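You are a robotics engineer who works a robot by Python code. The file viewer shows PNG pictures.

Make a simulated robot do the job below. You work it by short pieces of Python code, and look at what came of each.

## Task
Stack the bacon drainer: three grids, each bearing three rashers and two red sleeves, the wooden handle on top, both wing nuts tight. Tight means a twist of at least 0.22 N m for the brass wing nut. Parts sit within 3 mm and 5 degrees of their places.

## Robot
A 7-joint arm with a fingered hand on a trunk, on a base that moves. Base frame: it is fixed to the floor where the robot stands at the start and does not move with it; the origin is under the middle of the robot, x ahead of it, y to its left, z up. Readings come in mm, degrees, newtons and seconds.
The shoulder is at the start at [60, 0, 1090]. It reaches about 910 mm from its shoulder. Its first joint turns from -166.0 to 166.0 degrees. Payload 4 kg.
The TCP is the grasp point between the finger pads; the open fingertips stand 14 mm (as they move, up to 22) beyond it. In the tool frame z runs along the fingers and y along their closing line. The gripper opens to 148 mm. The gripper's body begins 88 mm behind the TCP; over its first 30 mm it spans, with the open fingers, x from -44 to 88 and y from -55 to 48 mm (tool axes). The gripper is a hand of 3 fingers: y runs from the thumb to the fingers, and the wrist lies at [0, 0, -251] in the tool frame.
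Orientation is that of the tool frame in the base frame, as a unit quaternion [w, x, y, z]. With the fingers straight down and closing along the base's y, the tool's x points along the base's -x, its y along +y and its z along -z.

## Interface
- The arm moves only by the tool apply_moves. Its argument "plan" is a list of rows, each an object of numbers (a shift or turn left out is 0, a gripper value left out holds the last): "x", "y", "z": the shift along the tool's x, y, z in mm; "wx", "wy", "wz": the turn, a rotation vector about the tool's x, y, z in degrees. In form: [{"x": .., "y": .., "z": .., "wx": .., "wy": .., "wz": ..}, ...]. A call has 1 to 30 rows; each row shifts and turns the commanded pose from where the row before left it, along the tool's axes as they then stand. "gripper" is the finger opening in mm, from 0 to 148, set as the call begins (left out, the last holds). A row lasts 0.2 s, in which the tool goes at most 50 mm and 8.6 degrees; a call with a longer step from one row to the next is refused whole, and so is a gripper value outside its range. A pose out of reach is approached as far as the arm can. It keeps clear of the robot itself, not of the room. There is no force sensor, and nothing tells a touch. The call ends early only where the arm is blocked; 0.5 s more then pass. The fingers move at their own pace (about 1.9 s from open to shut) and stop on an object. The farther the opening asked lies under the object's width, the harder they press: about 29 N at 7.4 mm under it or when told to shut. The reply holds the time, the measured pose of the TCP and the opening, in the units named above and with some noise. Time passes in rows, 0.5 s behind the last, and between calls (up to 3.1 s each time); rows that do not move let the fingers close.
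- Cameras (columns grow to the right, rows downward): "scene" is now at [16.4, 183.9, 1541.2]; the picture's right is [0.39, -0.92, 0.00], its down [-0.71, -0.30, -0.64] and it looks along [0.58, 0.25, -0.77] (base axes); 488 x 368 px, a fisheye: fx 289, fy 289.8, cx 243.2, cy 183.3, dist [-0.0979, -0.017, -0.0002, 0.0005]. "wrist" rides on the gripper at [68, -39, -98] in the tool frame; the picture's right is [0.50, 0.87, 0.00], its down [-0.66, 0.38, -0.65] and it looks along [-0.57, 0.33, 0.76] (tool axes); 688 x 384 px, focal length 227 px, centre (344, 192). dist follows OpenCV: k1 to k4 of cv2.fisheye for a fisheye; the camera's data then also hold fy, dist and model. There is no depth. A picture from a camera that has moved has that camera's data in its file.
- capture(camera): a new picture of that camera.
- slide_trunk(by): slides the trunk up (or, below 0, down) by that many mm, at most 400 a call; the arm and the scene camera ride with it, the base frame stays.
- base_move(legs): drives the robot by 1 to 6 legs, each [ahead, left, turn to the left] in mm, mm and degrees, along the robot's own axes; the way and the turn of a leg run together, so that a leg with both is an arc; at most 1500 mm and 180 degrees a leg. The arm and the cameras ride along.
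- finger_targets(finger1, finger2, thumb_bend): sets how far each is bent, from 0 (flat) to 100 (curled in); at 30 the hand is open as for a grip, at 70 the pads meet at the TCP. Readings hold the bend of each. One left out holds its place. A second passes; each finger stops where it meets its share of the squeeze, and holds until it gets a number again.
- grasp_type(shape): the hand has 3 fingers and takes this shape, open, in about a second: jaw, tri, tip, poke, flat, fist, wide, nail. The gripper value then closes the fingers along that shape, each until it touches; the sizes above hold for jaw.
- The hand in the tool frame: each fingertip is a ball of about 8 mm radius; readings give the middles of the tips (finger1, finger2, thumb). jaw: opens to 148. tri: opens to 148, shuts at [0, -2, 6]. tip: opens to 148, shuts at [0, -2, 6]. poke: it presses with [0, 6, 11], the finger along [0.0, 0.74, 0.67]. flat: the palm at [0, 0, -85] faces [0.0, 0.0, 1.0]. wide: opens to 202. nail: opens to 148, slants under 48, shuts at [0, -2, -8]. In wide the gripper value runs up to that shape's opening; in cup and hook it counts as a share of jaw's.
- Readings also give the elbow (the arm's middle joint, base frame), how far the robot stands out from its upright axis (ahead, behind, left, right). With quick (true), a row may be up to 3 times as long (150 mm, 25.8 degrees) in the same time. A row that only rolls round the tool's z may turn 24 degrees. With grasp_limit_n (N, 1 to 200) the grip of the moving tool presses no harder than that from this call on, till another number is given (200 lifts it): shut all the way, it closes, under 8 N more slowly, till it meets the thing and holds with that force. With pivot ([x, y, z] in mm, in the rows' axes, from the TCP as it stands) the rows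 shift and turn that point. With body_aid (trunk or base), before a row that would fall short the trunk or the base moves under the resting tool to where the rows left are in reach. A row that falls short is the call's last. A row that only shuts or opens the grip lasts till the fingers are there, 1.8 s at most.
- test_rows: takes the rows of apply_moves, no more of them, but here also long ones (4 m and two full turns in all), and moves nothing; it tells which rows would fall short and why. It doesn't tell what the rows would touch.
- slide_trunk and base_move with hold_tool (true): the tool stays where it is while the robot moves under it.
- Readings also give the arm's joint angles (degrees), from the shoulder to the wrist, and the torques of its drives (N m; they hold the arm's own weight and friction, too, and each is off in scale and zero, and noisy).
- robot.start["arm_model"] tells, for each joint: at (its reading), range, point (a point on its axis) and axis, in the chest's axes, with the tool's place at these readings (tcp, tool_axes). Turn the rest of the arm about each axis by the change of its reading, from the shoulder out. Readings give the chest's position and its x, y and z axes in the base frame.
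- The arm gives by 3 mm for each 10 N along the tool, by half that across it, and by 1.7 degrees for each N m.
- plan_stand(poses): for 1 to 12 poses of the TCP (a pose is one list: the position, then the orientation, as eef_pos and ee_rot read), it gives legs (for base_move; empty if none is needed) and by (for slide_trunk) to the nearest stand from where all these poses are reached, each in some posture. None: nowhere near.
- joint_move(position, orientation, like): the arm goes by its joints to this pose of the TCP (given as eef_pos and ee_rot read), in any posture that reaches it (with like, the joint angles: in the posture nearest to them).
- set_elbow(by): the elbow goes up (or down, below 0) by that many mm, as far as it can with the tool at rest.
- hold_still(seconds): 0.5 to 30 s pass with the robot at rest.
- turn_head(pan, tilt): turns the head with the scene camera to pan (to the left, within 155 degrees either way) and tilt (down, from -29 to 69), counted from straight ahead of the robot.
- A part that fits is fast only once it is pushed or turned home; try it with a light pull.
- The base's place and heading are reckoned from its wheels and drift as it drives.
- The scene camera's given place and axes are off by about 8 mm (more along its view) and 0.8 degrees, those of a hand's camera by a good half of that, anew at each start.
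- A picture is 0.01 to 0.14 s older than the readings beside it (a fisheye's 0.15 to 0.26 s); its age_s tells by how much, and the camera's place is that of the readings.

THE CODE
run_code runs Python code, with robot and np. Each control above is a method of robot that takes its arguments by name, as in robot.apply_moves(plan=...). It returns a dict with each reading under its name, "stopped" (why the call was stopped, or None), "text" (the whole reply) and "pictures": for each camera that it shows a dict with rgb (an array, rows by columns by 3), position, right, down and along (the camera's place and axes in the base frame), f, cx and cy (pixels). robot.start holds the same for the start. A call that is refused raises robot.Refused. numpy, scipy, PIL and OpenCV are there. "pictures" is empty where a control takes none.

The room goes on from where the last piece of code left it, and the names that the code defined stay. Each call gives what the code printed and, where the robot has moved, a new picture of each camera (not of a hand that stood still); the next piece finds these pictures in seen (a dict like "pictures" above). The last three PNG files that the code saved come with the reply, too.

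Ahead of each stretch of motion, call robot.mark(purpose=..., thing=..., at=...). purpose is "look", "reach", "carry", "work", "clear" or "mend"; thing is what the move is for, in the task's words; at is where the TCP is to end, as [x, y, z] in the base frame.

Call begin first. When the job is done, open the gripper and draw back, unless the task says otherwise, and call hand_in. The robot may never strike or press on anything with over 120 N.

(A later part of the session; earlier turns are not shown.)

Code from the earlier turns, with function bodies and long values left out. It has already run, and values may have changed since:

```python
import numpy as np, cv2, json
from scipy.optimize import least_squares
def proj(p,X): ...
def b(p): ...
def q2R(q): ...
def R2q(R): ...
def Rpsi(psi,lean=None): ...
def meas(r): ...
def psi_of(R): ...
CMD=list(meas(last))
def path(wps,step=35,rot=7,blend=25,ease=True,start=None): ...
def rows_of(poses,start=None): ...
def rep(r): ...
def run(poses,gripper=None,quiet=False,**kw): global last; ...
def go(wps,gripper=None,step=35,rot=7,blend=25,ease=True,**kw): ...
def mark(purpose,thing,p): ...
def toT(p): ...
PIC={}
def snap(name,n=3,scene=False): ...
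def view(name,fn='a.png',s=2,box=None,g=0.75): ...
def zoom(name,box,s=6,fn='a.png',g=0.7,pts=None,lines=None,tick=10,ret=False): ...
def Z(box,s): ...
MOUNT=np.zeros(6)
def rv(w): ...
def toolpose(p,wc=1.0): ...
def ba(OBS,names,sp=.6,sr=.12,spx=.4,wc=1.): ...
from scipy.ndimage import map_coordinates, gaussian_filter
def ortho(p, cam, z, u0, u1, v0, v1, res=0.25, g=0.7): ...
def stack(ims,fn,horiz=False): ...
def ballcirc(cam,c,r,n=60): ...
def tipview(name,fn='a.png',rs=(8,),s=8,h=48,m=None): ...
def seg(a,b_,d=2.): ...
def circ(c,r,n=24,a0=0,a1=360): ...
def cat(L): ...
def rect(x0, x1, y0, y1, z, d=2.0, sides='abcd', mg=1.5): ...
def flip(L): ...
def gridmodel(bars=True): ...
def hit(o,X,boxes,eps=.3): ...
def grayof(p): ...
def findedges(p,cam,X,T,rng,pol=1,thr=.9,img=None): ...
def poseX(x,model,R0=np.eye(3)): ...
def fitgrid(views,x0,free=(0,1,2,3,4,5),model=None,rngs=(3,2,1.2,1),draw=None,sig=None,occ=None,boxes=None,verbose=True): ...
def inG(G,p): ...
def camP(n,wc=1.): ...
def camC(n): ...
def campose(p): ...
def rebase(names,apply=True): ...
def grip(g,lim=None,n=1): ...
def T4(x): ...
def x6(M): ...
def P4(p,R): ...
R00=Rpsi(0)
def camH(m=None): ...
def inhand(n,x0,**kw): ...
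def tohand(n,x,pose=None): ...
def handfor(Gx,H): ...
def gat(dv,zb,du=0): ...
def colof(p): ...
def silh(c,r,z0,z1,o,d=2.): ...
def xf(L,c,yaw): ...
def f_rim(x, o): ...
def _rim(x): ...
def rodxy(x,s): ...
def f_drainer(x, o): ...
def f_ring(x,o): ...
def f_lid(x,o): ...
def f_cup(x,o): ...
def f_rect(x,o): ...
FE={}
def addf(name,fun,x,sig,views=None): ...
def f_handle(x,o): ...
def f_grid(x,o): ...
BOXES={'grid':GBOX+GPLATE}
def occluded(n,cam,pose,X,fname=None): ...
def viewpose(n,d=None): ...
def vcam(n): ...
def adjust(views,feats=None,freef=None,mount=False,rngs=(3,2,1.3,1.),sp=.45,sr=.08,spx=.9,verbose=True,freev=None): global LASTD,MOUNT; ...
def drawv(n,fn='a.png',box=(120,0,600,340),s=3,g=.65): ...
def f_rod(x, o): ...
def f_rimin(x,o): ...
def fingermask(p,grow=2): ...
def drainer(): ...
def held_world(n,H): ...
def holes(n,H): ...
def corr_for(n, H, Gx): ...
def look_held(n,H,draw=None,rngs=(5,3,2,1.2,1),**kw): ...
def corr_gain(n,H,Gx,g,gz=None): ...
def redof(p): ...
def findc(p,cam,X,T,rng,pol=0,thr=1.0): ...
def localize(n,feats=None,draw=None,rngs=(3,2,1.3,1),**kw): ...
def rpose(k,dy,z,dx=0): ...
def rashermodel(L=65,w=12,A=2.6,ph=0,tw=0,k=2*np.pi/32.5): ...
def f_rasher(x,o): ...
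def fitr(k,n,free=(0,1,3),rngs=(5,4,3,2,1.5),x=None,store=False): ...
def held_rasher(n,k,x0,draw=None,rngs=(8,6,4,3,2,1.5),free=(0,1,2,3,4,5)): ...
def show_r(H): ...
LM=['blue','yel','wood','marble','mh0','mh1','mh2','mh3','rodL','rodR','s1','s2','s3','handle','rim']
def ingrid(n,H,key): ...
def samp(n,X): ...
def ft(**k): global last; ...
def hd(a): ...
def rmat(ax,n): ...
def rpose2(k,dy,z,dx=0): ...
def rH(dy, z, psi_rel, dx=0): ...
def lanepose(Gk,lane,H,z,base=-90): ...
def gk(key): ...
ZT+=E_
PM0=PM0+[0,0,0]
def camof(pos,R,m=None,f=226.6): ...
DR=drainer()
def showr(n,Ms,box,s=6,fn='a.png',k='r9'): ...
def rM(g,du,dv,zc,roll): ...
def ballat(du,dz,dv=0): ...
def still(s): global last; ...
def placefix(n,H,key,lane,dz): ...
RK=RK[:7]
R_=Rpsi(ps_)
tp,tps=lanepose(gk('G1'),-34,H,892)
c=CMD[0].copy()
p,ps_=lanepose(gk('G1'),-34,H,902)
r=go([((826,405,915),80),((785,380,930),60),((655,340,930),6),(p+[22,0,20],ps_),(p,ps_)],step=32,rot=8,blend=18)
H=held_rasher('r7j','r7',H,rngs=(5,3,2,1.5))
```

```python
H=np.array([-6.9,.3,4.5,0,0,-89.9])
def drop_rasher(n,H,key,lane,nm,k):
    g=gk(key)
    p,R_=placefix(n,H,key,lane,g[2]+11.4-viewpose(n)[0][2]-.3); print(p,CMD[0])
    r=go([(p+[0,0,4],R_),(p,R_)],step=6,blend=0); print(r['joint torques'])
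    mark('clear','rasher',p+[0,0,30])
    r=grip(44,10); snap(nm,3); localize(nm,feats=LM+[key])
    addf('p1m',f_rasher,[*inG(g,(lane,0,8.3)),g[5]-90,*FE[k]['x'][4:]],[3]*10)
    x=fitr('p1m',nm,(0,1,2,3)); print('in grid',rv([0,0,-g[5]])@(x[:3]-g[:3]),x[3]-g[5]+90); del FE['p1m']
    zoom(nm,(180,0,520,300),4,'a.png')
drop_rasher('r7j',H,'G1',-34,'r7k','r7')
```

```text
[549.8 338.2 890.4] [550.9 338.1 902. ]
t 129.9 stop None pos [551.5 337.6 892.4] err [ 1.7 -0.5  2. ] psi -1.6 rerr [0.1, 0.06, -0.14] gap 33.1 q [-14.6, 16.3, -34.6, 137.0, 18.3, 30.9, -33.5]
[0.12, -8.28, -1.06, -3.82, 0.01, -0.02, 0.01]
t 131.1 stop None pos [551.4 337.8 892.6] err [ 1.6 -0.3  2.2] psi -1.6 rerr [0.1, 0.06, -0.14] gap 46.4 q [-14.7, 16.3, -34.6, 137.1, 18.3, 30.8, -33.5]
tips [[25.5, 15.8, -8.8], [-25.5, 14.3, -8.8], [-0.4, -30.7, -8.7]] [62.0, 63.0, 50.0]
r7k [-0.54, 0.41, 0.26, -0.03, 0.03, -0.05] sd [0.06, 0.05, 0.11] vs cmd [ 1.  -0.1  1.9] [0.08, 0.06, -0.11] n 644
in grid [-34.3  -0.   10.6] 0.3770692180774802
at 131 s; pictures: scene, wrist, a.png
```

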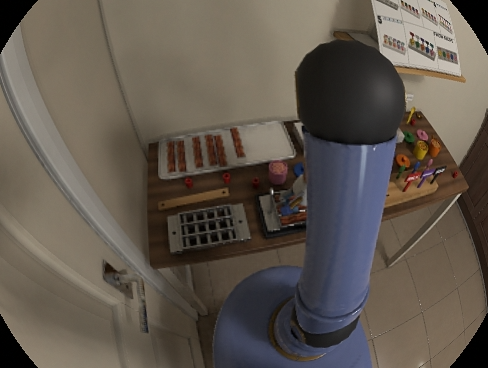

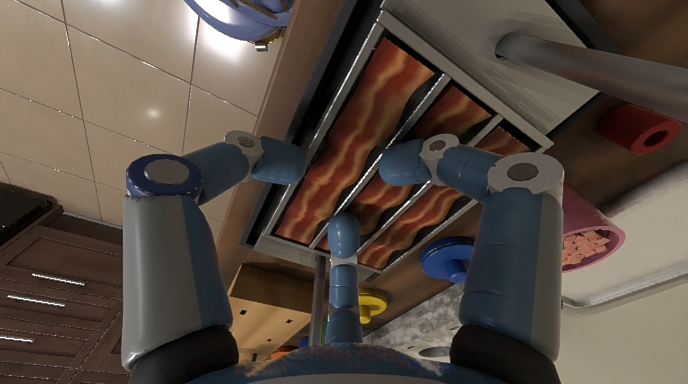

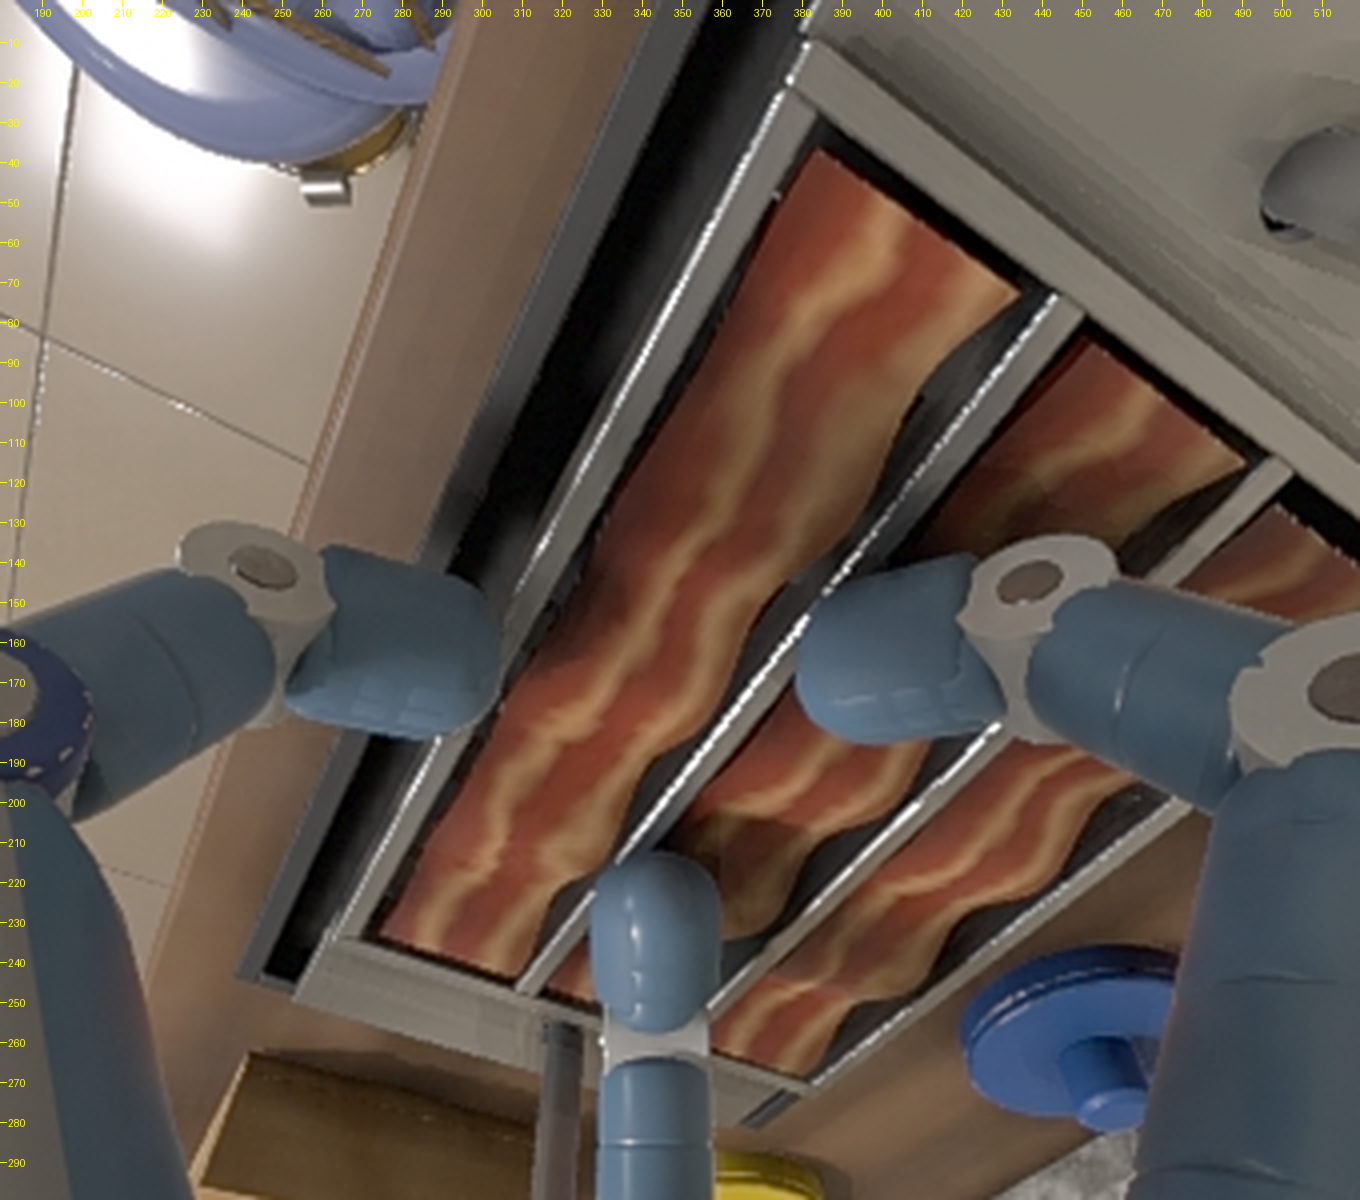

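```python
R7=FE.pop('r7'); RK=RK[:6]
print(MOUNT,PM0,ZT,DR)
```

```text
[ 0.3 -0.3  0.3 -0.2  0.2  0.1] [ 67.9 -38.7 -96.8] 860.0 [578.9 338.5 860.3   0.    0.   -1.3]
at 131 s; pictures: none, as the robot has not moved
```

```python
mark('clear','rasher',CMD[0]+[20,0,40])
go([(CMD[0]+[3,0,22],None),((600,345,936),3)],step=30,ease=False) if False else None
s=FE['s3']['x']
mark('reach','red sleeve',(s[0],s[1],883))
go([(CMD[0]+[3,0,24],None),((645,358,942),10),((s[0]+2,s[1]-3,950),28)],step=36,rot=7,blend=22)
last=robot.grasp_type(shape='jaw'); print(last['fingertips'])
snap('s3a',3)
localize('s3a',feats=LM+['G1','pink']); drawv('s3a','a.png',box=(0,0,688,384),s=2)
```

```text
t 133.0 stop None pos [688.6 433.3 952.7] err [-0.6  0.8  2.7] psi 27.8 rerr [0.01, -0.32, -0.25] gap 43.4 q [-22.6, 24.1, -26.8, 108.9, 14.0, 50.0, -39.2]
[[68.7, 39.3, 6.5], [-68.8, 40.5, 7.1], [-0.2, -81.1, 7.1]]
s3a [0.07, -0.53, -0.09, 0.0, 0.0, -0.05] sd [0.07, 0.08, 0.07] vs cmd [-0.  -0.6  2.1] [-0.01, -0.15, -0.26] n 795
at 134 s; pictures: scene, wrist, a.png
```

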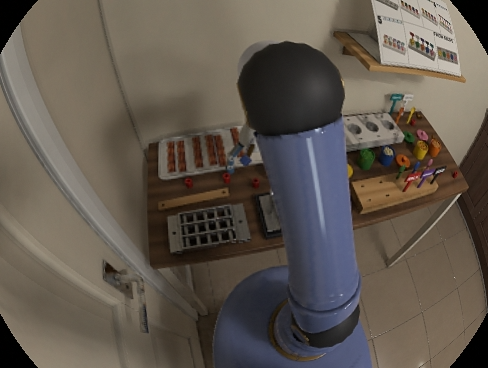

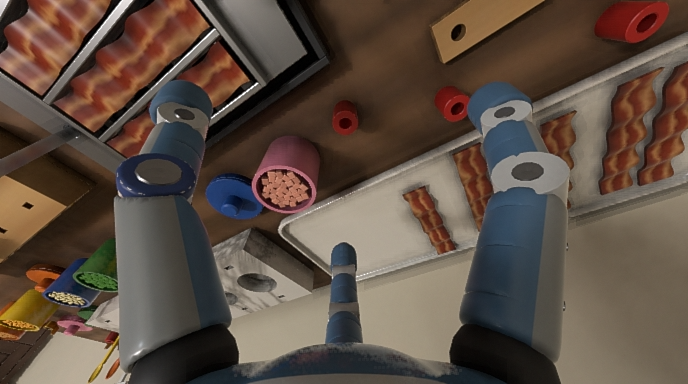

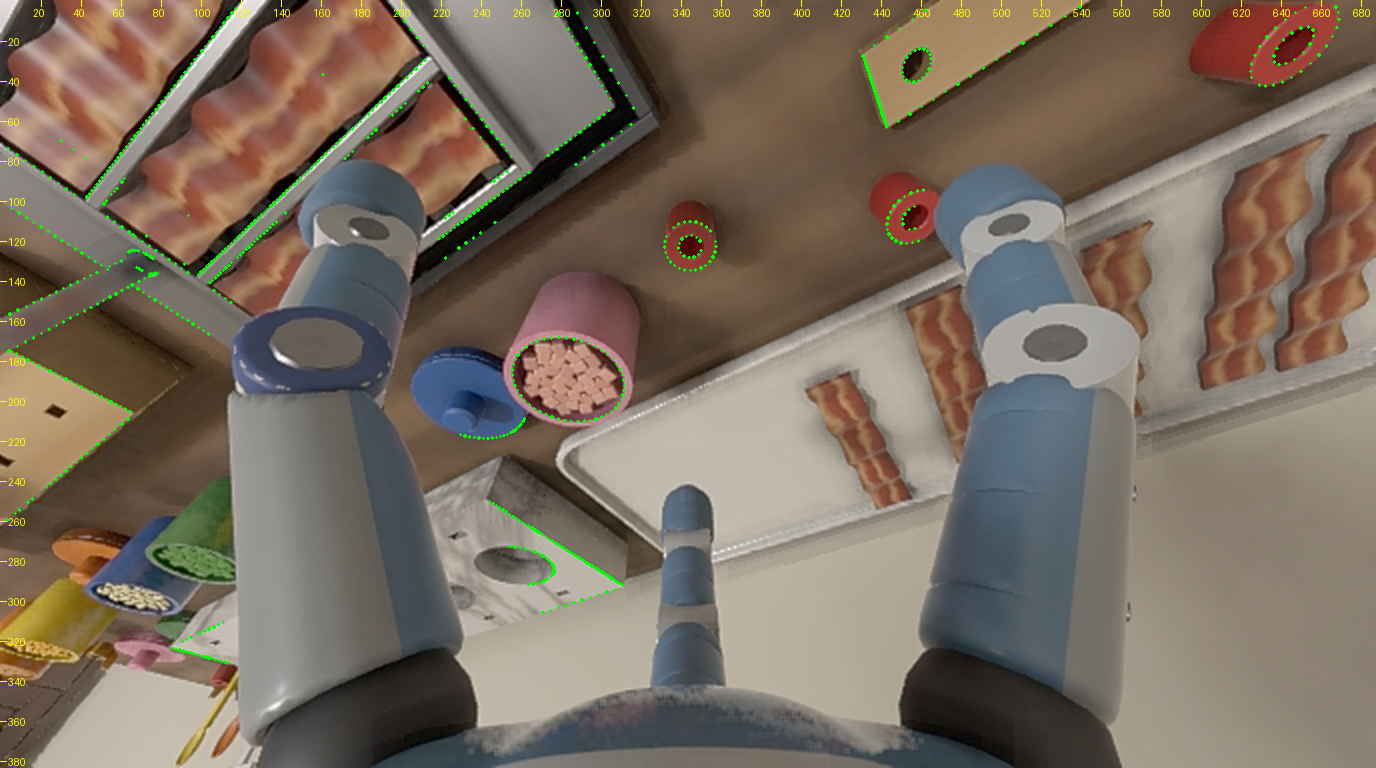

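```python
def lin(p):
    if 'lin' not in p:
        c=p['rgb'].astype(float); p['lin']=gaussian_filter(c[...,0]-1.5*c[...,1],.5); p['rch']=gaussian_filter(c[...,0],.5)
    grayof(p); return p['lin']
def sleeve_parts(x,o,ro=10.,ri=4.55,h=24.):
    R=rv(x[3:6]); ol=R.T@(o-x[:3]); a=np.degrees(np.arctan2(-ol[1],-ol[0]))
    P=[(circ((0,0,0),ro,24,a-85,a+85),'lin',1),(circ((0,0,0),ro,16,a+110,a+250),'rch',1),(circ((0,0,0),ri,20),'rch',-1),
       (cat(silh((0,0),ro,-h+1,-1,ol,1.5)),'lin',1),(circ((0,0,-h),ro,20,a+100,a+260),'lin',1)]
    return [((X@R.T+x[:3],T@R.T),k,pol) for (X,T),k,pol in P]
def fitsleeve(p,cam,x0,sig=(3,3,1,2,2),rngs=(6,4,2.5,1.5,1.2),draw=None,spx=.35,use=(0,1,2,3,4),ro=10.):
    lin(p); x=np.array(x0,float); x0=x.copy(); sig=np.array(sig,float); o=cam['position']
    for rng in rngs:
        D=[]
        for i,((X,T),k,pol) in enumerate(sleeve_parts(x,o,ro)):
            if i not in use: continue
            ok,e,n,mx=findedges(p,cam,X,T,rng,pol,3,img=p[k]); D.append((i,ok,e[ok],n[ok]))
        def res(y):
            P=sleeve_parts(np.r_[y,0],o,ro)
            return np.concatenate([((proj(cam,P[i][0][0][ok])-e)*n).sum(1) for i,ok,e,n in D if ok.any()]+[(y-x0[:5])/sig*spx*2])
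        s=least_squares(res,x[:5],loss='soft_l1',f_scale=max(.35,rng*.25)); x[:5]=s.x
    c=0;out=[]
    for i,ok,e,n in D: out.append('%d:%d/%.2f'%(i,ok.sum(),np.median(s.fun[c:c+ok.sum()]) if ok.any() else 0)); c+=ok.sum()
    bot=x[:3]+rv(x[3:6])@[0,0,-24]
    print('sleeve',np.round(x[:5],2).tolist(),'bottom',np.round(bot,2).tolist(),' '.join(out))
    if draw:
        P=sleeve_parts(x,o,ro); q=np.vstack([proj(cam,P[i][0][0][ok]) for i,ok,e,n in D if ok.any()]); c=q.mean(0).astype(int)
        zoom(p,(c[0]-55,max(0,c[1]-60),c[0]+55,c[1]+50),9,draw,pts=q)
    return x
x=fitsleeve(PIC['s3a'],vcam('s3a'),[*FE['s3']['x'][:3],0,0,0],sig=(3,3,.2,.1,.1))
p=np.r_[x[:2],881.3]; R_=Rpsi(28.5)
r=run([(np.r_[p[:2],z],R_) for z in (946,940,933,925,916,906,896,887,881.3)],gripper=36,grasp_limit_n=10); print(r['fingertips'])
snap('s3b',3); localize('s3b',feats=LM+['G1','pink'])
x=fitsleeve(PIC['s3b'],vcam('s3b'),x,sig=(3,3,.2,.1,.1),draw='a.png'); print(viewpose('s3b')[0])
```

```text
sleeve [687.31, 435.43, 884.18, -0.02, -0.04] bottom [687.32, 435.42, 860.18] 0:23/-0.29 1:14/0.13 2:18/-0.03 3:23/-0.27 4:20/-0.53
t 136.2 stop None pos [688.1 434.5 882.6] err [ 0.8 -1.   1.3] psi 28.5 rerr [0.01, -0.16, 0.02] gap 39.4 q [-20.9, 31.6, -24.3, 112.3, 19.6, 40.0, -44.2]
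[[19.5, 12.4, 4.4], [-20.0, 12.1, 4.8], [-0.7, -29.1, 5.2]]
s3b [-0.37, 0.19, -0.35, -0.03, 0.01, -0.01] sd [0.05, 0.05, 0.07] vs cmd [-0.3 -0.5  0.7] [-0.04, -0.14, -0.01] n 486
sleeve [687.96, 435.28, 883.7, -0.03, -0.07] bottom [687.99, 435.27, 859.7] 0:8/-0.20 1:14/-0.22 2:12/0.37 3:16/-0.31 4:13/-0.21
[687.  434.9 882. ]
at 136 s; pictures: scene, wrist, a.png
```

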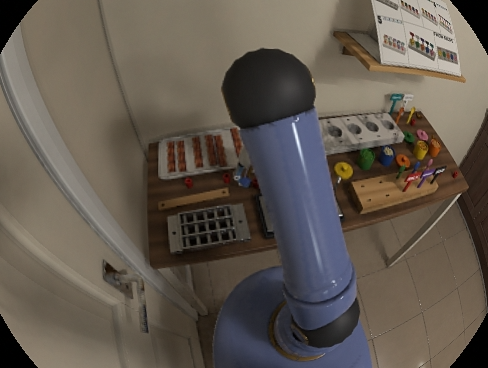

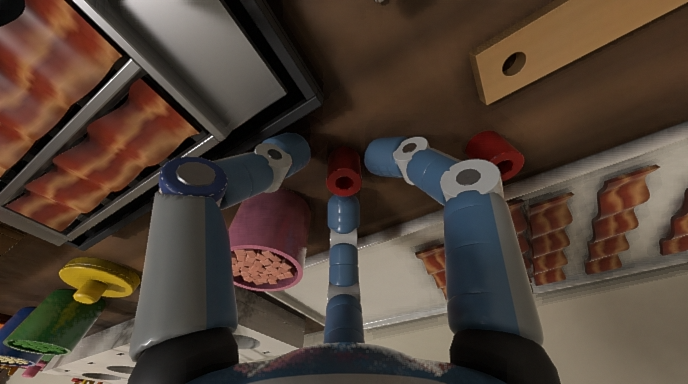

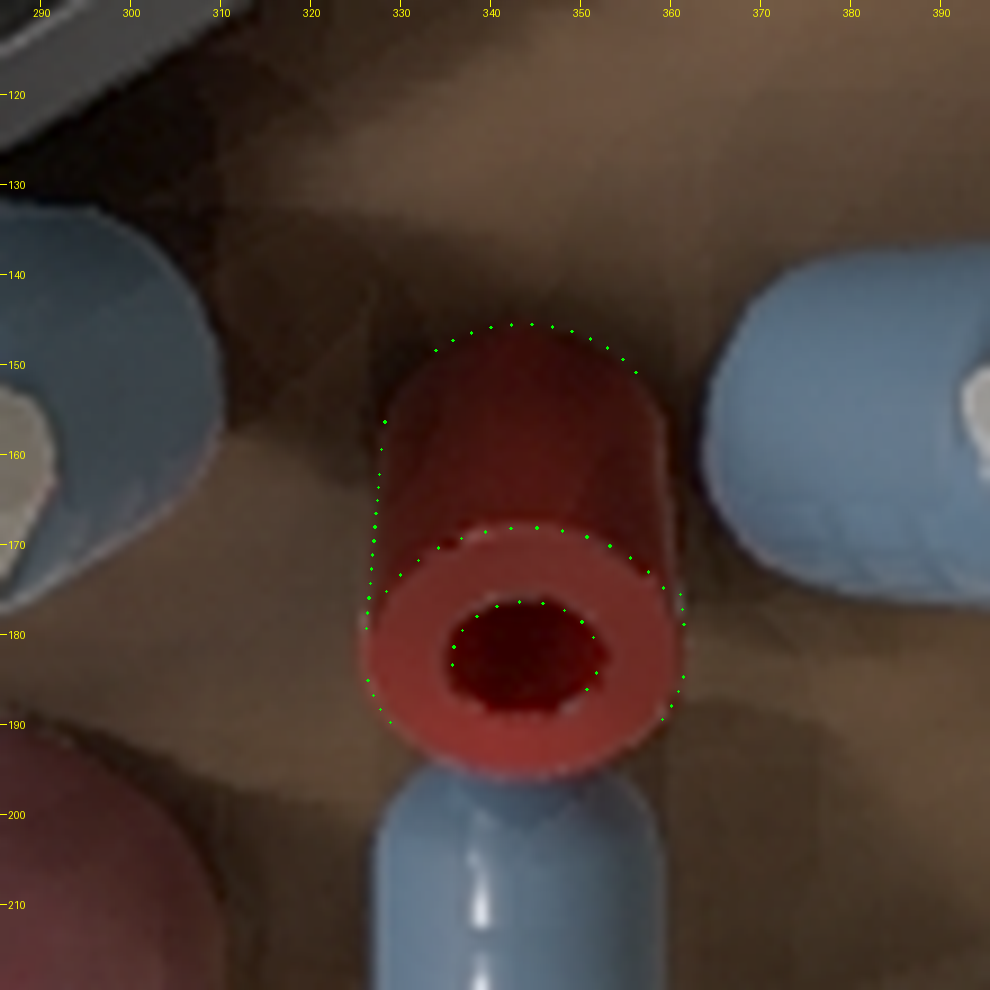

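```python
r=grip(0,12); snap('s3c',4); localize('s3c',feats=[k for k in LM if k!='s3']+['G1','pink'])
def nomask(n):
    p=PIC[n]; lin(p); q=dict(p); q['mask']=np.zeros_like(p['mask']); return q
xw=fitsleeve(nomask('s3c'),vcam('s3c'),x,sig=(3,3,.2,2,2),draw='a.png',use=(0,1,2,4)); print(viewpose('s3c')[0])
Hs=tohand('s3c',xw,viewpose('s3c')); print(Hs)
```

```text
t 137.8 stop None pos [688.1 434.6 882.1] err [ 0.8 -0.9  0.8] psi 28.5 rerr [0.01, -0.16, 0.02] gap 17.1 q [-20.9, 31.7, -24.2, 112.3, 19.6, 39.9, -44.2]
tips [[13.5, 6.8, 5.2], [-11.8, 7.2, 5.9], [0.5, -16.5, 5.1]] [67.0, 67.0, 65.0]
s3c [-0.37, 0.15, -0.46, -0.01, -0.01, -0.01] sd [0.05, 0.05, 0.07] vs cmd [-0.3 -0.5  0.2] [-0.02, -0.16, -0.01] n 490
sleeve [687.33, 433.59, 883.49, 1.02, 0.22] bottom [687.23, 434.02, 859.49] 0:24/-0.25 1:9/-0.21 2:16/0.04 4:12/-0.21
[687.  434.9 881.5]
[ -0.4  -1.3   2.    1.1   0.1 -28.5]
at 138 s; pictures: scene, wrist, a.png
```

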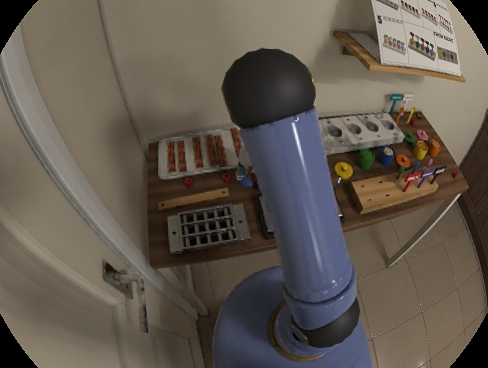

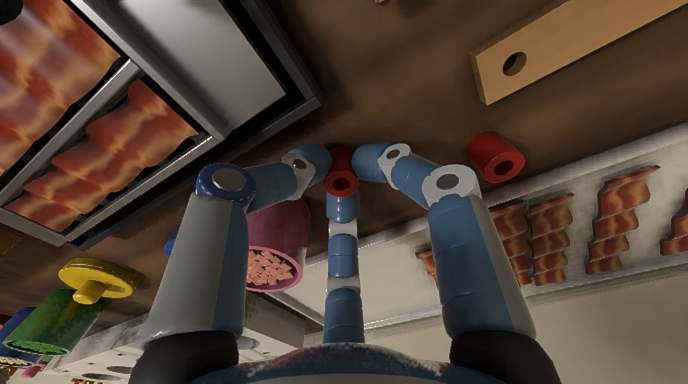

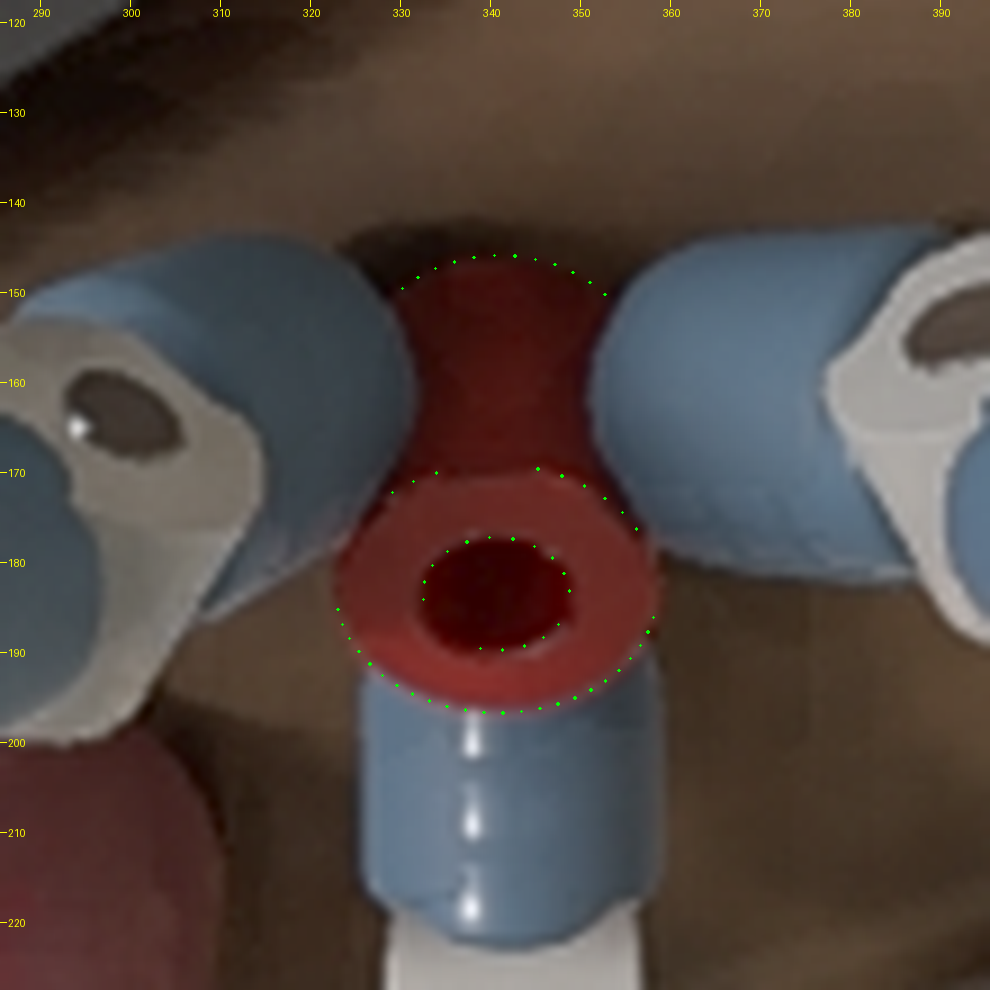

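```python
xw=fitsleeve(nomask('s3c'),vcam('s3c'),[*xw[:2],884.2,0,0,0],sig=(3,3,.02,.3,.3),use=(0,1,2,4))
def s_inhand(n,xw):
    p,R=viewpose(n); Rh=R@R00.T; M=np.linalg.inv(P4(p,Rh))@P4(xw[:3],rv(xw[3:6])); zz=M[:3,2]
    return np.r_[M[:3,3],np.degrees(-zz[1]),np.degrees(zz[0]),0]
Hs=s_inhand('s3c',xw); print(Hs)
S3=FE.pop('s3'); LM.remove('s3')
def over_rod(k,Hs,R,zb):
    bot=(R@R00.T)@(Hs[:3]+rv(Hs[3:])@[0,0,-24]); return np.r_[FE[k]['x'][:2],zb]-bot
p=over_rod('rodL',Hs,R_,FE['rodL']['x'][2]+4); print(p)
mark('carry','red sleeve',over_rod('rodL',Hs,R_,886))
c=CMD[0].copy()
r=go([(c+[-1,0,45],None),((655,432,1002),None),(p+[14,1,14],None),(p+[0,0,6],None),(p,None)],step=28,blend=12)
def look_sleeve(n,Hs,k,key,draw='a.png',sz=.15):
    snap(n,5); PIC[n]['held']=[('sleeve',Hs)]
    H2=fitsleeve(nomask(n),camH(),Hs,sig=(2,2,sz,2,2),use=(0,1,2,4),rngs=(3,2,1.5,1.2))
    localize(n,feats=LM+[key,'pink'],rngs=(3,2,1.3,1)); M=held_world(n,H2); bot=(M@[0,0,-24,1])[:3]
    print('bottom-rod',np.round(bot-FE[k]['x'][:3],2).tolist(),'tilt',np.round(np.degrees(M[:2,2]),2).tolist())
    if draw:
        cam=vcam(n); rx=FE[k]['x']; q=np.vstack([proj(cam,f_rod(rx,cam['position'])[0])]+[proj(camH(),P[0][0]) for P in sleeve_parts(H2,camH()['position'])])
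        zoom(n,(283,60,403,210),8,draw,pts=q)
    return H2,bot-FE[k]['x'][:3]
BOXES['sleeve']=[([-9,-9,-24],[9,9,0])]
H2,e=look_sleeve('s3d',Hs,'rodL','G1')
```

```text
sleeve [686.84, 433.99, 884.2, 0.13, 0.09] bottom [686.8, 434.04, 860.2] 0:24/-0.36 1:7/-0.34 2:16/0.01 4:12/-0.03
[-0.6 -0.7  2.7  0.3  0.1  0. ]
[ 581.2  427.3 1014.3]
t 140.1 stop None pos [ 580.3  426.4 1016.4] err [-0.9 -0.9  2.1] psi 28.5 rerr [-0.07, -0.25, 0.02] gap 17.0 q [-29.3, -0.3, -29.2, 126.0, -0.2, 54.0, -28.7]
sleeve [-0.66, -1.04, 2.26, -0.0, -0.66] bottom [-0.38, -1.04, -21.74] 0:24/-0.36 1:9/-0.08 2:16/0.02 4:13/-0.24
s3d [-0.02, 0.42, -0.2, 0.0, 0.02, -0.01] sd [0.12, 0.11, 0.14] vs cmd [-1.2 -0.1  1.3] [-0.05, -0.14, 0.0] n 1011
bottom-rod [-0.65, -0.39, 4.86] tilt [-0.72, -0.27]
at 140 s; pictures: scene, wrist, a.png
```

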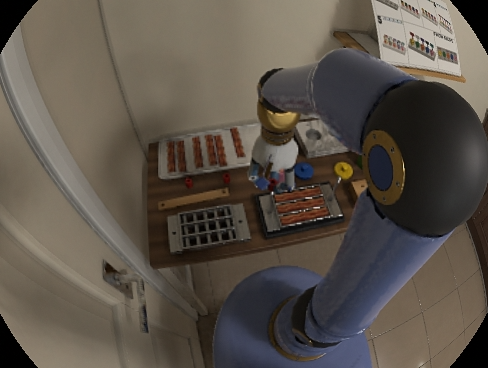

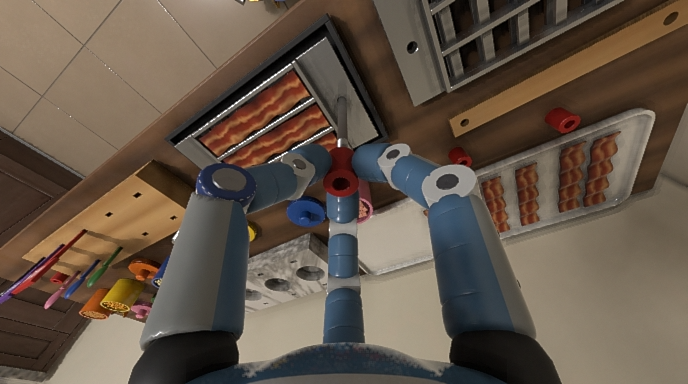

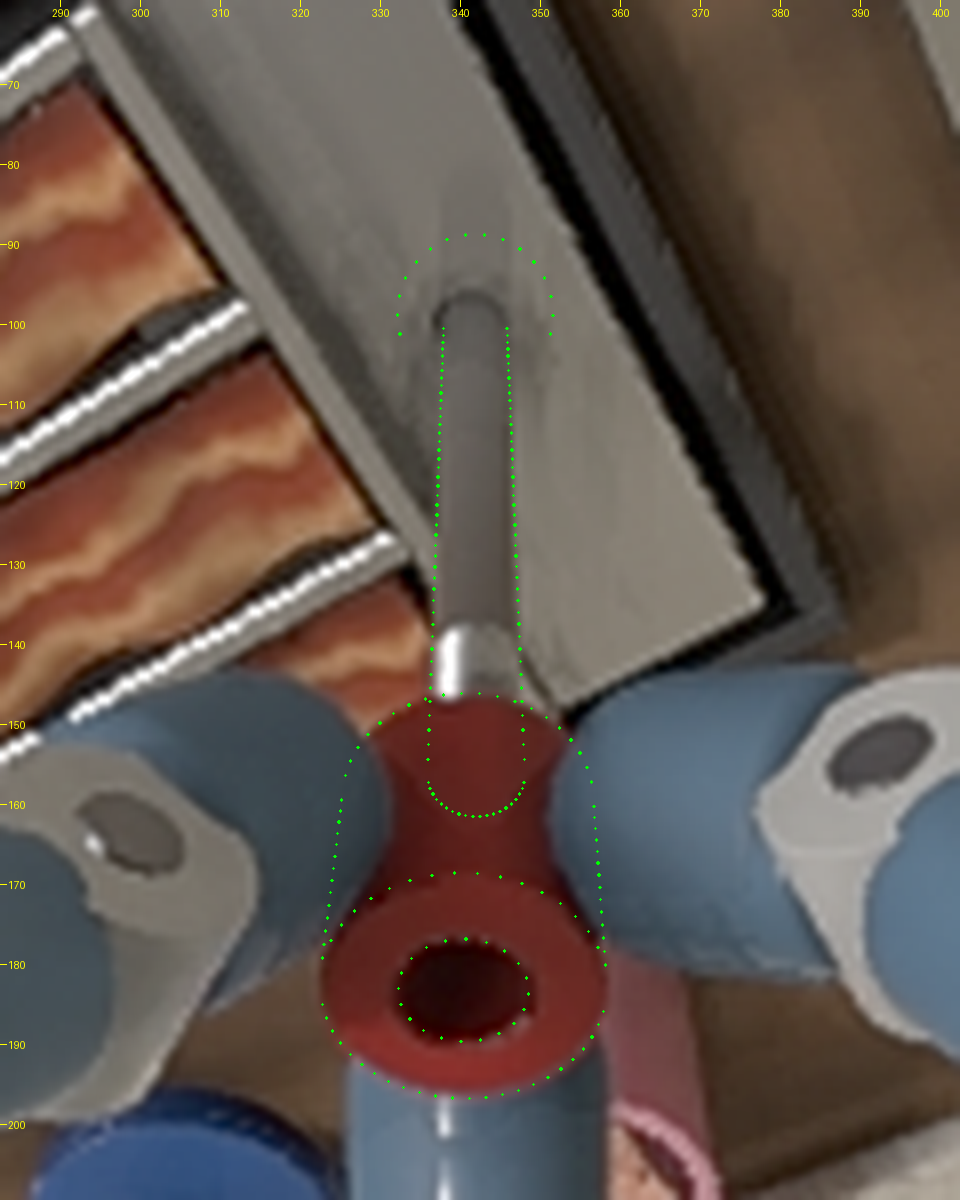

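```python
r=run([(CMD[0]+[.6,.25,-3.6],R_)])
H2,e=look_sleeve('s3e',Hs,'rodL','G1',sz=.08)
```

```text
t 140.6 stop None pos [ 581.   428.1 1012.2] err [-0.7  0.6  1.5] psi 28.6 rerr [0.01, -0.16, 0.13] gap 17.2 q [-29.2, 0.3, -29.2, 126.2, 0.2, 53.4, -29.0]
sleeve [-0.75, -0.7, 2.67, 0.59, -1.53] bottom [-0.11, -0.46, -21.32] 0:24/-0.37 1:7/-0.19 2:17/-0.03 4:14/-0.30
s3e [-0.25, 0.13, 0.07, -0.06, 0.04, -0.05] sd [0.12, 0.11, 0.14] vs cmd [-0.8 -0.1  0.8] [-0.03, -0.05, 0.02] n 1028
bottom-rod [0.26, 0.51, 1.15] tilt [-1.11, -1.22]
at 141 s; pictures: scene, wrist, a.png
```

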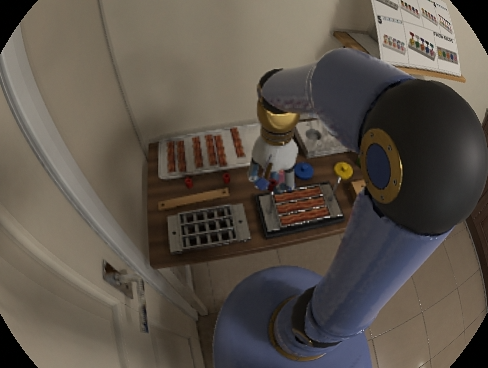

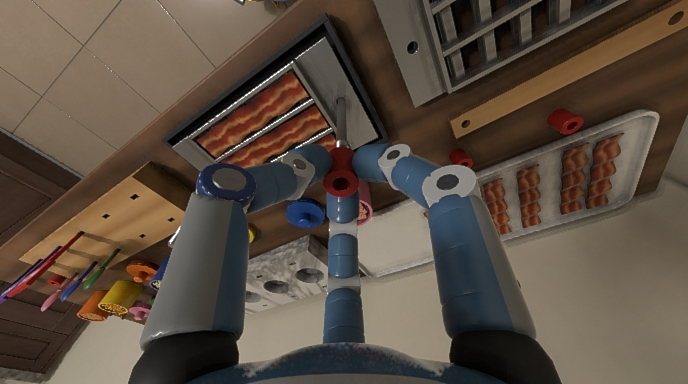

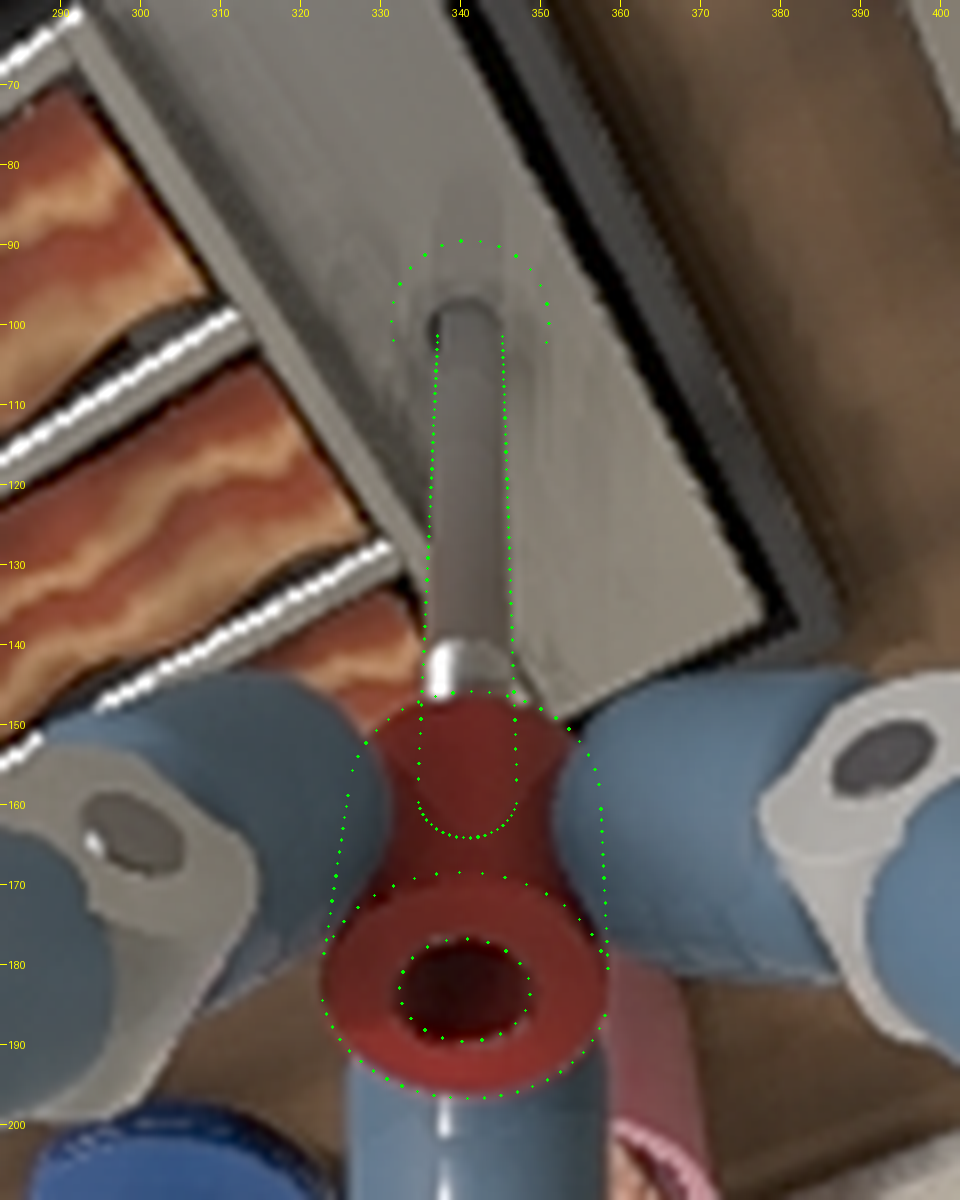

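```python
r=run([(CMD[0]+[0,0,-3],R_),(CMD[0]+[0,0,-6],R_)]); print(r['fingertips'],r['joint torques'])
H2,e=look_sleeve('s3f',Hs,'rodL','G1',sz=.6)
```

```text
t 141.4 stop None pos [ 581.6  427.8 1005.3] err [-0.1  0.2  0.6] psi 28.5 rerr [0.01, -0.16, 0.02] gap 17.2 q [-29.1, 1.0, -29.2, 126.7, 0.6, 52.2, -29.3]
[[11.0, 8.5, 5.3], [-11.8, 7.2, 5.9], [0.5, -16.5, 5.1]] [0.17, -5.9, 0.21, -5.37, 0.12, 0.08, 0.01]
sleeve [-0.11, -1.68, 1.17, -0.44, 0.2] bottom [-0.2, -1.87, -22.83] 0:24/-0.04 1:14/-0.21 2:15/0.03 4:12/-0.02
s3f [-0.13, 0.02, 0.24, -0.01, 0.02, -0.03] sd [0.12, 0.11, 0.13] vs cmd [-0.6  0.2  0.8] [-0.02, -0.07, 0.01] n 983
bottom-rod [1.07, -0.39, -6.3] tilt [-0.11, 0.5]
at 141 s; pictures: scene, wrist, a.png
```

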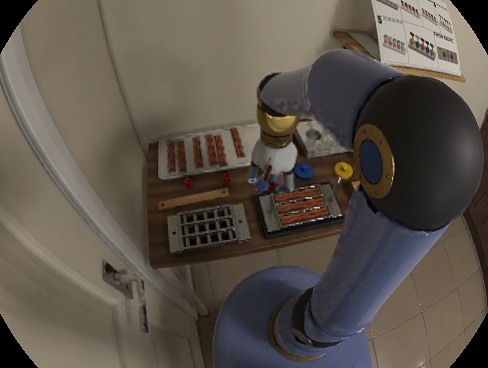

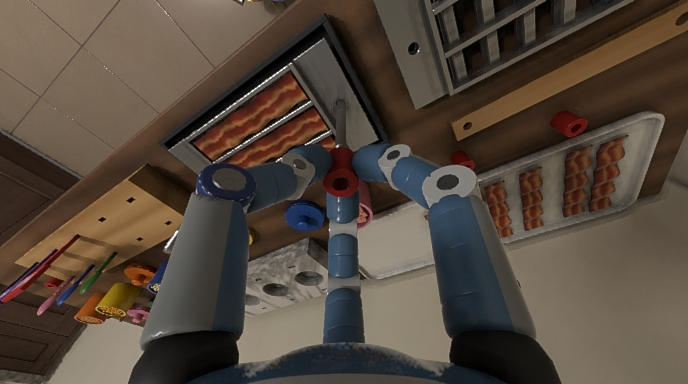

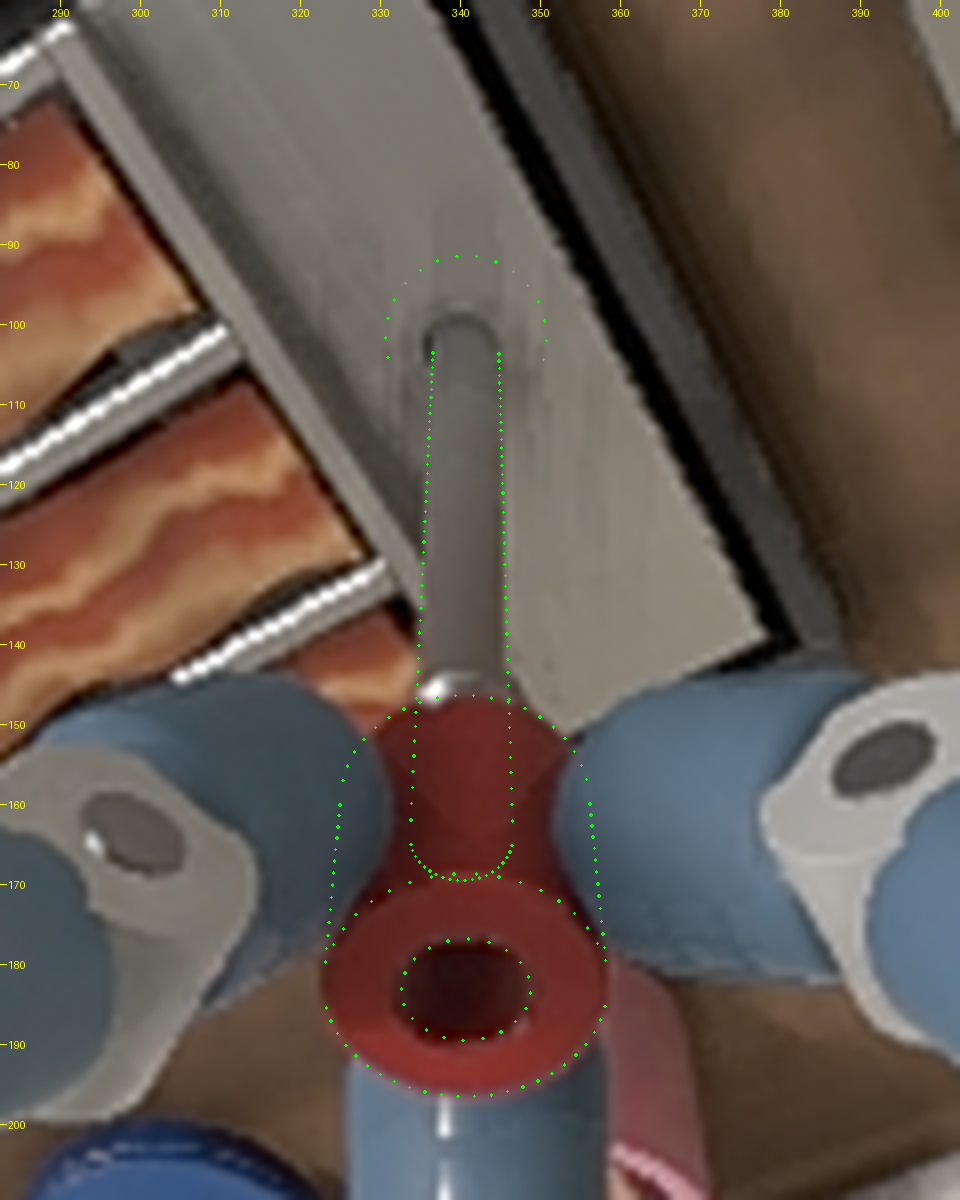

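```python
def slide_sleeve(zseat,Hs,R_,open_=33):
    c=CMD[0].copy(); z=zseat+24-Hs[2]+1.2; z=max(z,907)
    r=go([(np.r_[c[:2],z],R_)],step=17,blend=0); print(r['fingertips'],r['joint torques'])
    mark('clear','red sleeve',np.r_[c[:2],1015])
    r=grip(open_,12)
slide_sleeve(884.4,Hs,R_)
snap('s3g',3); localize('s3g',feats=LM+['G1','pink'])
x=fitsleeve(nomask('s3g'),vcam('s3g'),[*FE['rodL']['x'][:2],908.4,0,0,0],sig=(.2,.2,3,.2,.2),use=(0,1,2,4),ro=9.87,draw='a.png')
```

```text
t 143.2 stop None pos [582.5 427.4 908.1] err [ 0.7 -0.2  1.1] psi 28.5 rerr [0.01, -0.16, 0.02] gap 17.2 q [-26.7, 15.0, -29.2, 133.3, 12.9, 34.1, -41.2]
[[11.0, 8.5, 5.3], [-12.1, 5.9, 6.1], [0.5, -16.5, 5.1]] [0.67, -8.39, -0.67, -4.19, 0.07, -0.04, -0.02]
t 144.6 stop None pos [582.2 427.5 908.4] err [ 0.4 -0.1  1.4] psi 28.5 rerr [0.01, -0.16, 0.02] gap 33.4 q [-26.8, 14.9, -29.2, 133.4, 12.9, 34.1, -41.2]
tips [[21.5, 12.7, 5.5], [-20.9, 12.6, 5.9], [-0.3, -25.1, 6.3]] [61.0, 61.0, 61.0]
s3g [0.15, -0.26, 0.25, -0.05, 0.03, -0.03] sd [0.06, 0.09, 0.1] vs cmd [ 0.2 -0.6  1.4] [-0.05, -0.09, -0.02] n 642
sleeve [580.89, 426.1, 907.77, -0.15, -1.05] bottom [581.33, 426.04, 883.77] 0:17/-0.03 1:11/0.21 2:9/0.23 4:20/-0.21
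at 145 s; pictures: scene, wrist, a.png
```

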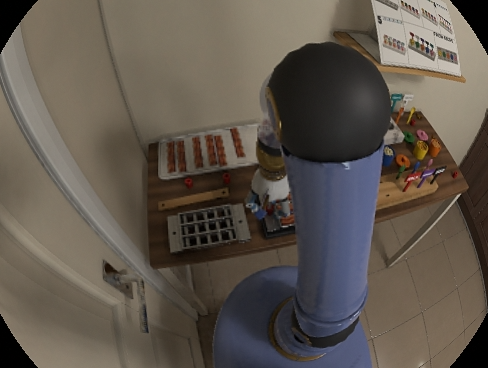

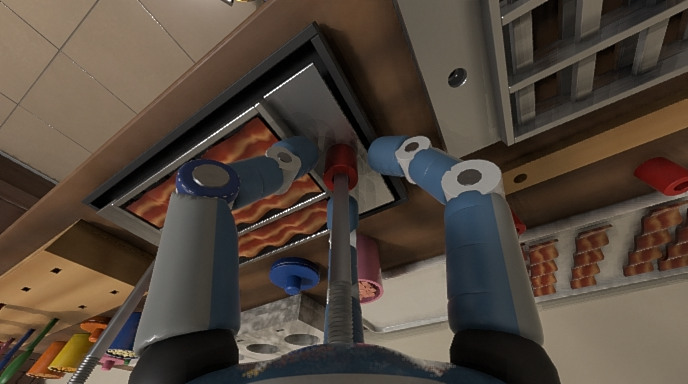

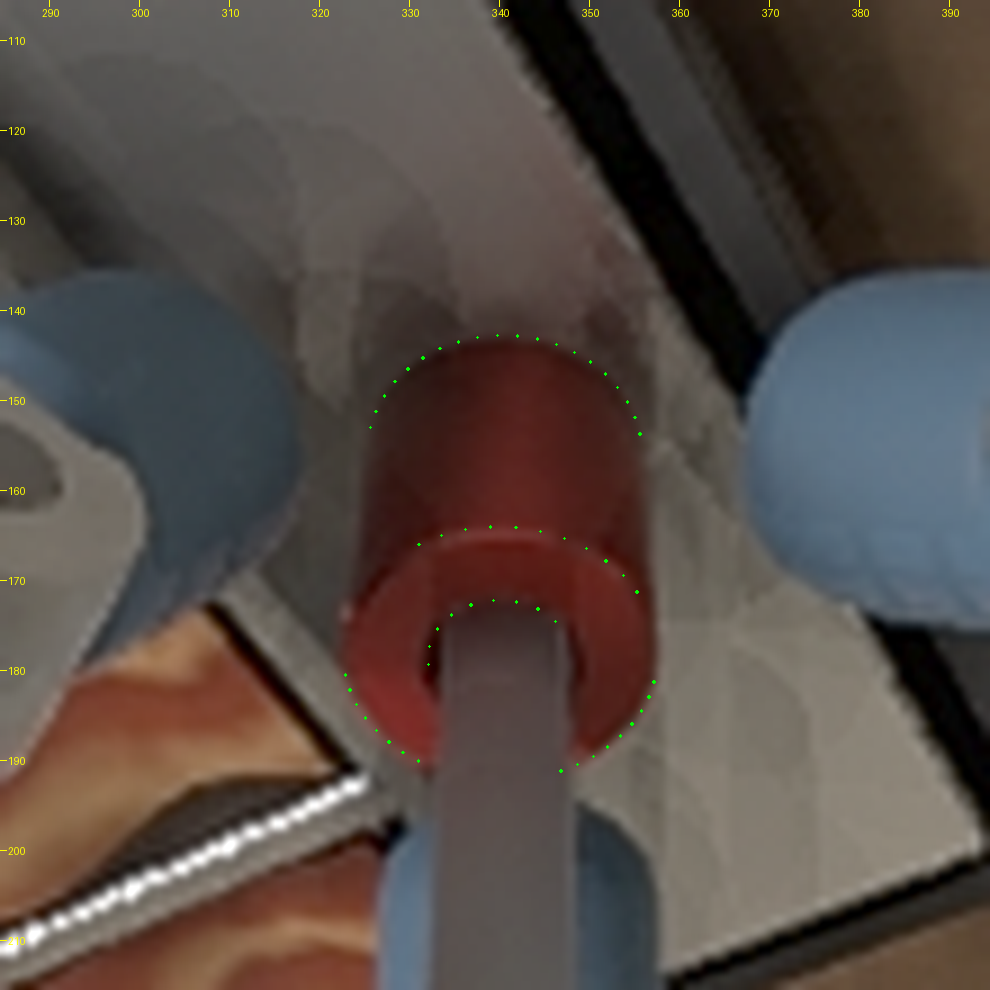

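```python
addf('L1',f_ring,[*FE['rodL']['x'][:2],908.3,10,4.5],[.3,.3,.3,.1,.1])
def pick_sleeve(k,nm,key,lim=12):
    global LM
    snap(nm+'b',3); localize(nm+'b',feats=LM+[key,'pink'])
    x=fitsleeve(PIC[nm+'b'],vcam(nm+'b'),[*FE[k]['x'][:2],884.2,0,0,0],sig=(3,3,.02,.1,.1),ro=9.87); print('off',x[:3]-viewpose(nm+'b')[0])
    assert np.linalg.norm((x[:3]-viewpose(nm+'b')[0])[:2])<3
    r=grip(0,lim); snap(nm+'c',4); FE.pop(k); LM=[q for q in LM if q!=k]; localize(nm+'c',feats=LM+[key,'pink'])
    xw=fitsleeve(nomask(nm+'c'),vcam(nm+'c'),[*x[:2],884.2,0,0,0],sig=(3,3,.02,.3,.3),use=(0,1,2,4),ro=9.87,draw='a.png')
    Hs=s_inhand(nm+'c',xw); print('Hs',Hs); return Hs
s=FE['s2']['x']; c=CMD[0].copy(); p=np.r_[s[:2],881.3]; R_=Rpsi(-31.5)
mark('reach','red sleeve',p)
r=go([(np.r_[c[:2],1018],None),(np.r_[c[:2]+[45,27],1016],12),(np.r_[s[:2]-[8,5],945],-29),(np.r_[s[:2],905],-31.5),(p,-31.5)],step=30,blend=10)
Hs=pick_sleeve('s2','s2','G1')
```

```text
t 148.2 stop None pos [723.3 512.  882.3] err [ 0.5 -0.5  1. ] psi -31.6 rerr [-0.1, 0.33, -0.14] gap 33.3 q [-32.6, 38.6, -29.3, 101.8, 24.8, 46.3, 22.6]
s2b [0.21, 0.36, -0.34, 0.01, -0.04, -0.02] sd [0.12, 0.21, 0.22] vs cmd [ 0.4 -0.   0.7] [-0.09, 0.14, -0.14] n 172
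sleeve [722.74, 511.93, 884.2, -0.04, -0.0] bottom [722.75, 511.91, 860.2] 0:8/-0.42 1:16/0.02 2:13/0.45 3:28/-0.30 4:20/-0.29
off [-0.4 -0.6  2.2]
t 149.6 stop None pos [723.2 511.9 882.7] err [ 0.5 -0.6  1.4] psi -31.6 rerr [-0.18, 0.18, -0.14] gap 16.8 q [-32.6, 38.5, -29.3, 101.9, 24.8, 46.2, 22.5]
tips [[13.1, 7.9, 5.7], [-12.9, 6.3, 5.7], [0.2, -13.7, 5.4]] [66.0, 67.0, 66.0]
s2c [0.15, 0.29, -0.31, 0.02, -0.04, -0.04] sd [0.13, 0.22, 0.24] vs cmd [ 0.3 -0.2  1.1] [-0.1, 0.06, -0.15] n 175
sleeve [724.14, 510.93, 884.2, -0.93, -0.01] bottom [724.14, 510.54, 860.2] 0:24/0.09 1:16/0.08 2:18/0.43 4:13/-0.04
Hs [ 1.7 -0.6  1.8 -0.7 -0.5  0. ]
at 150 s; pictures: scene, wrist, a.png
```

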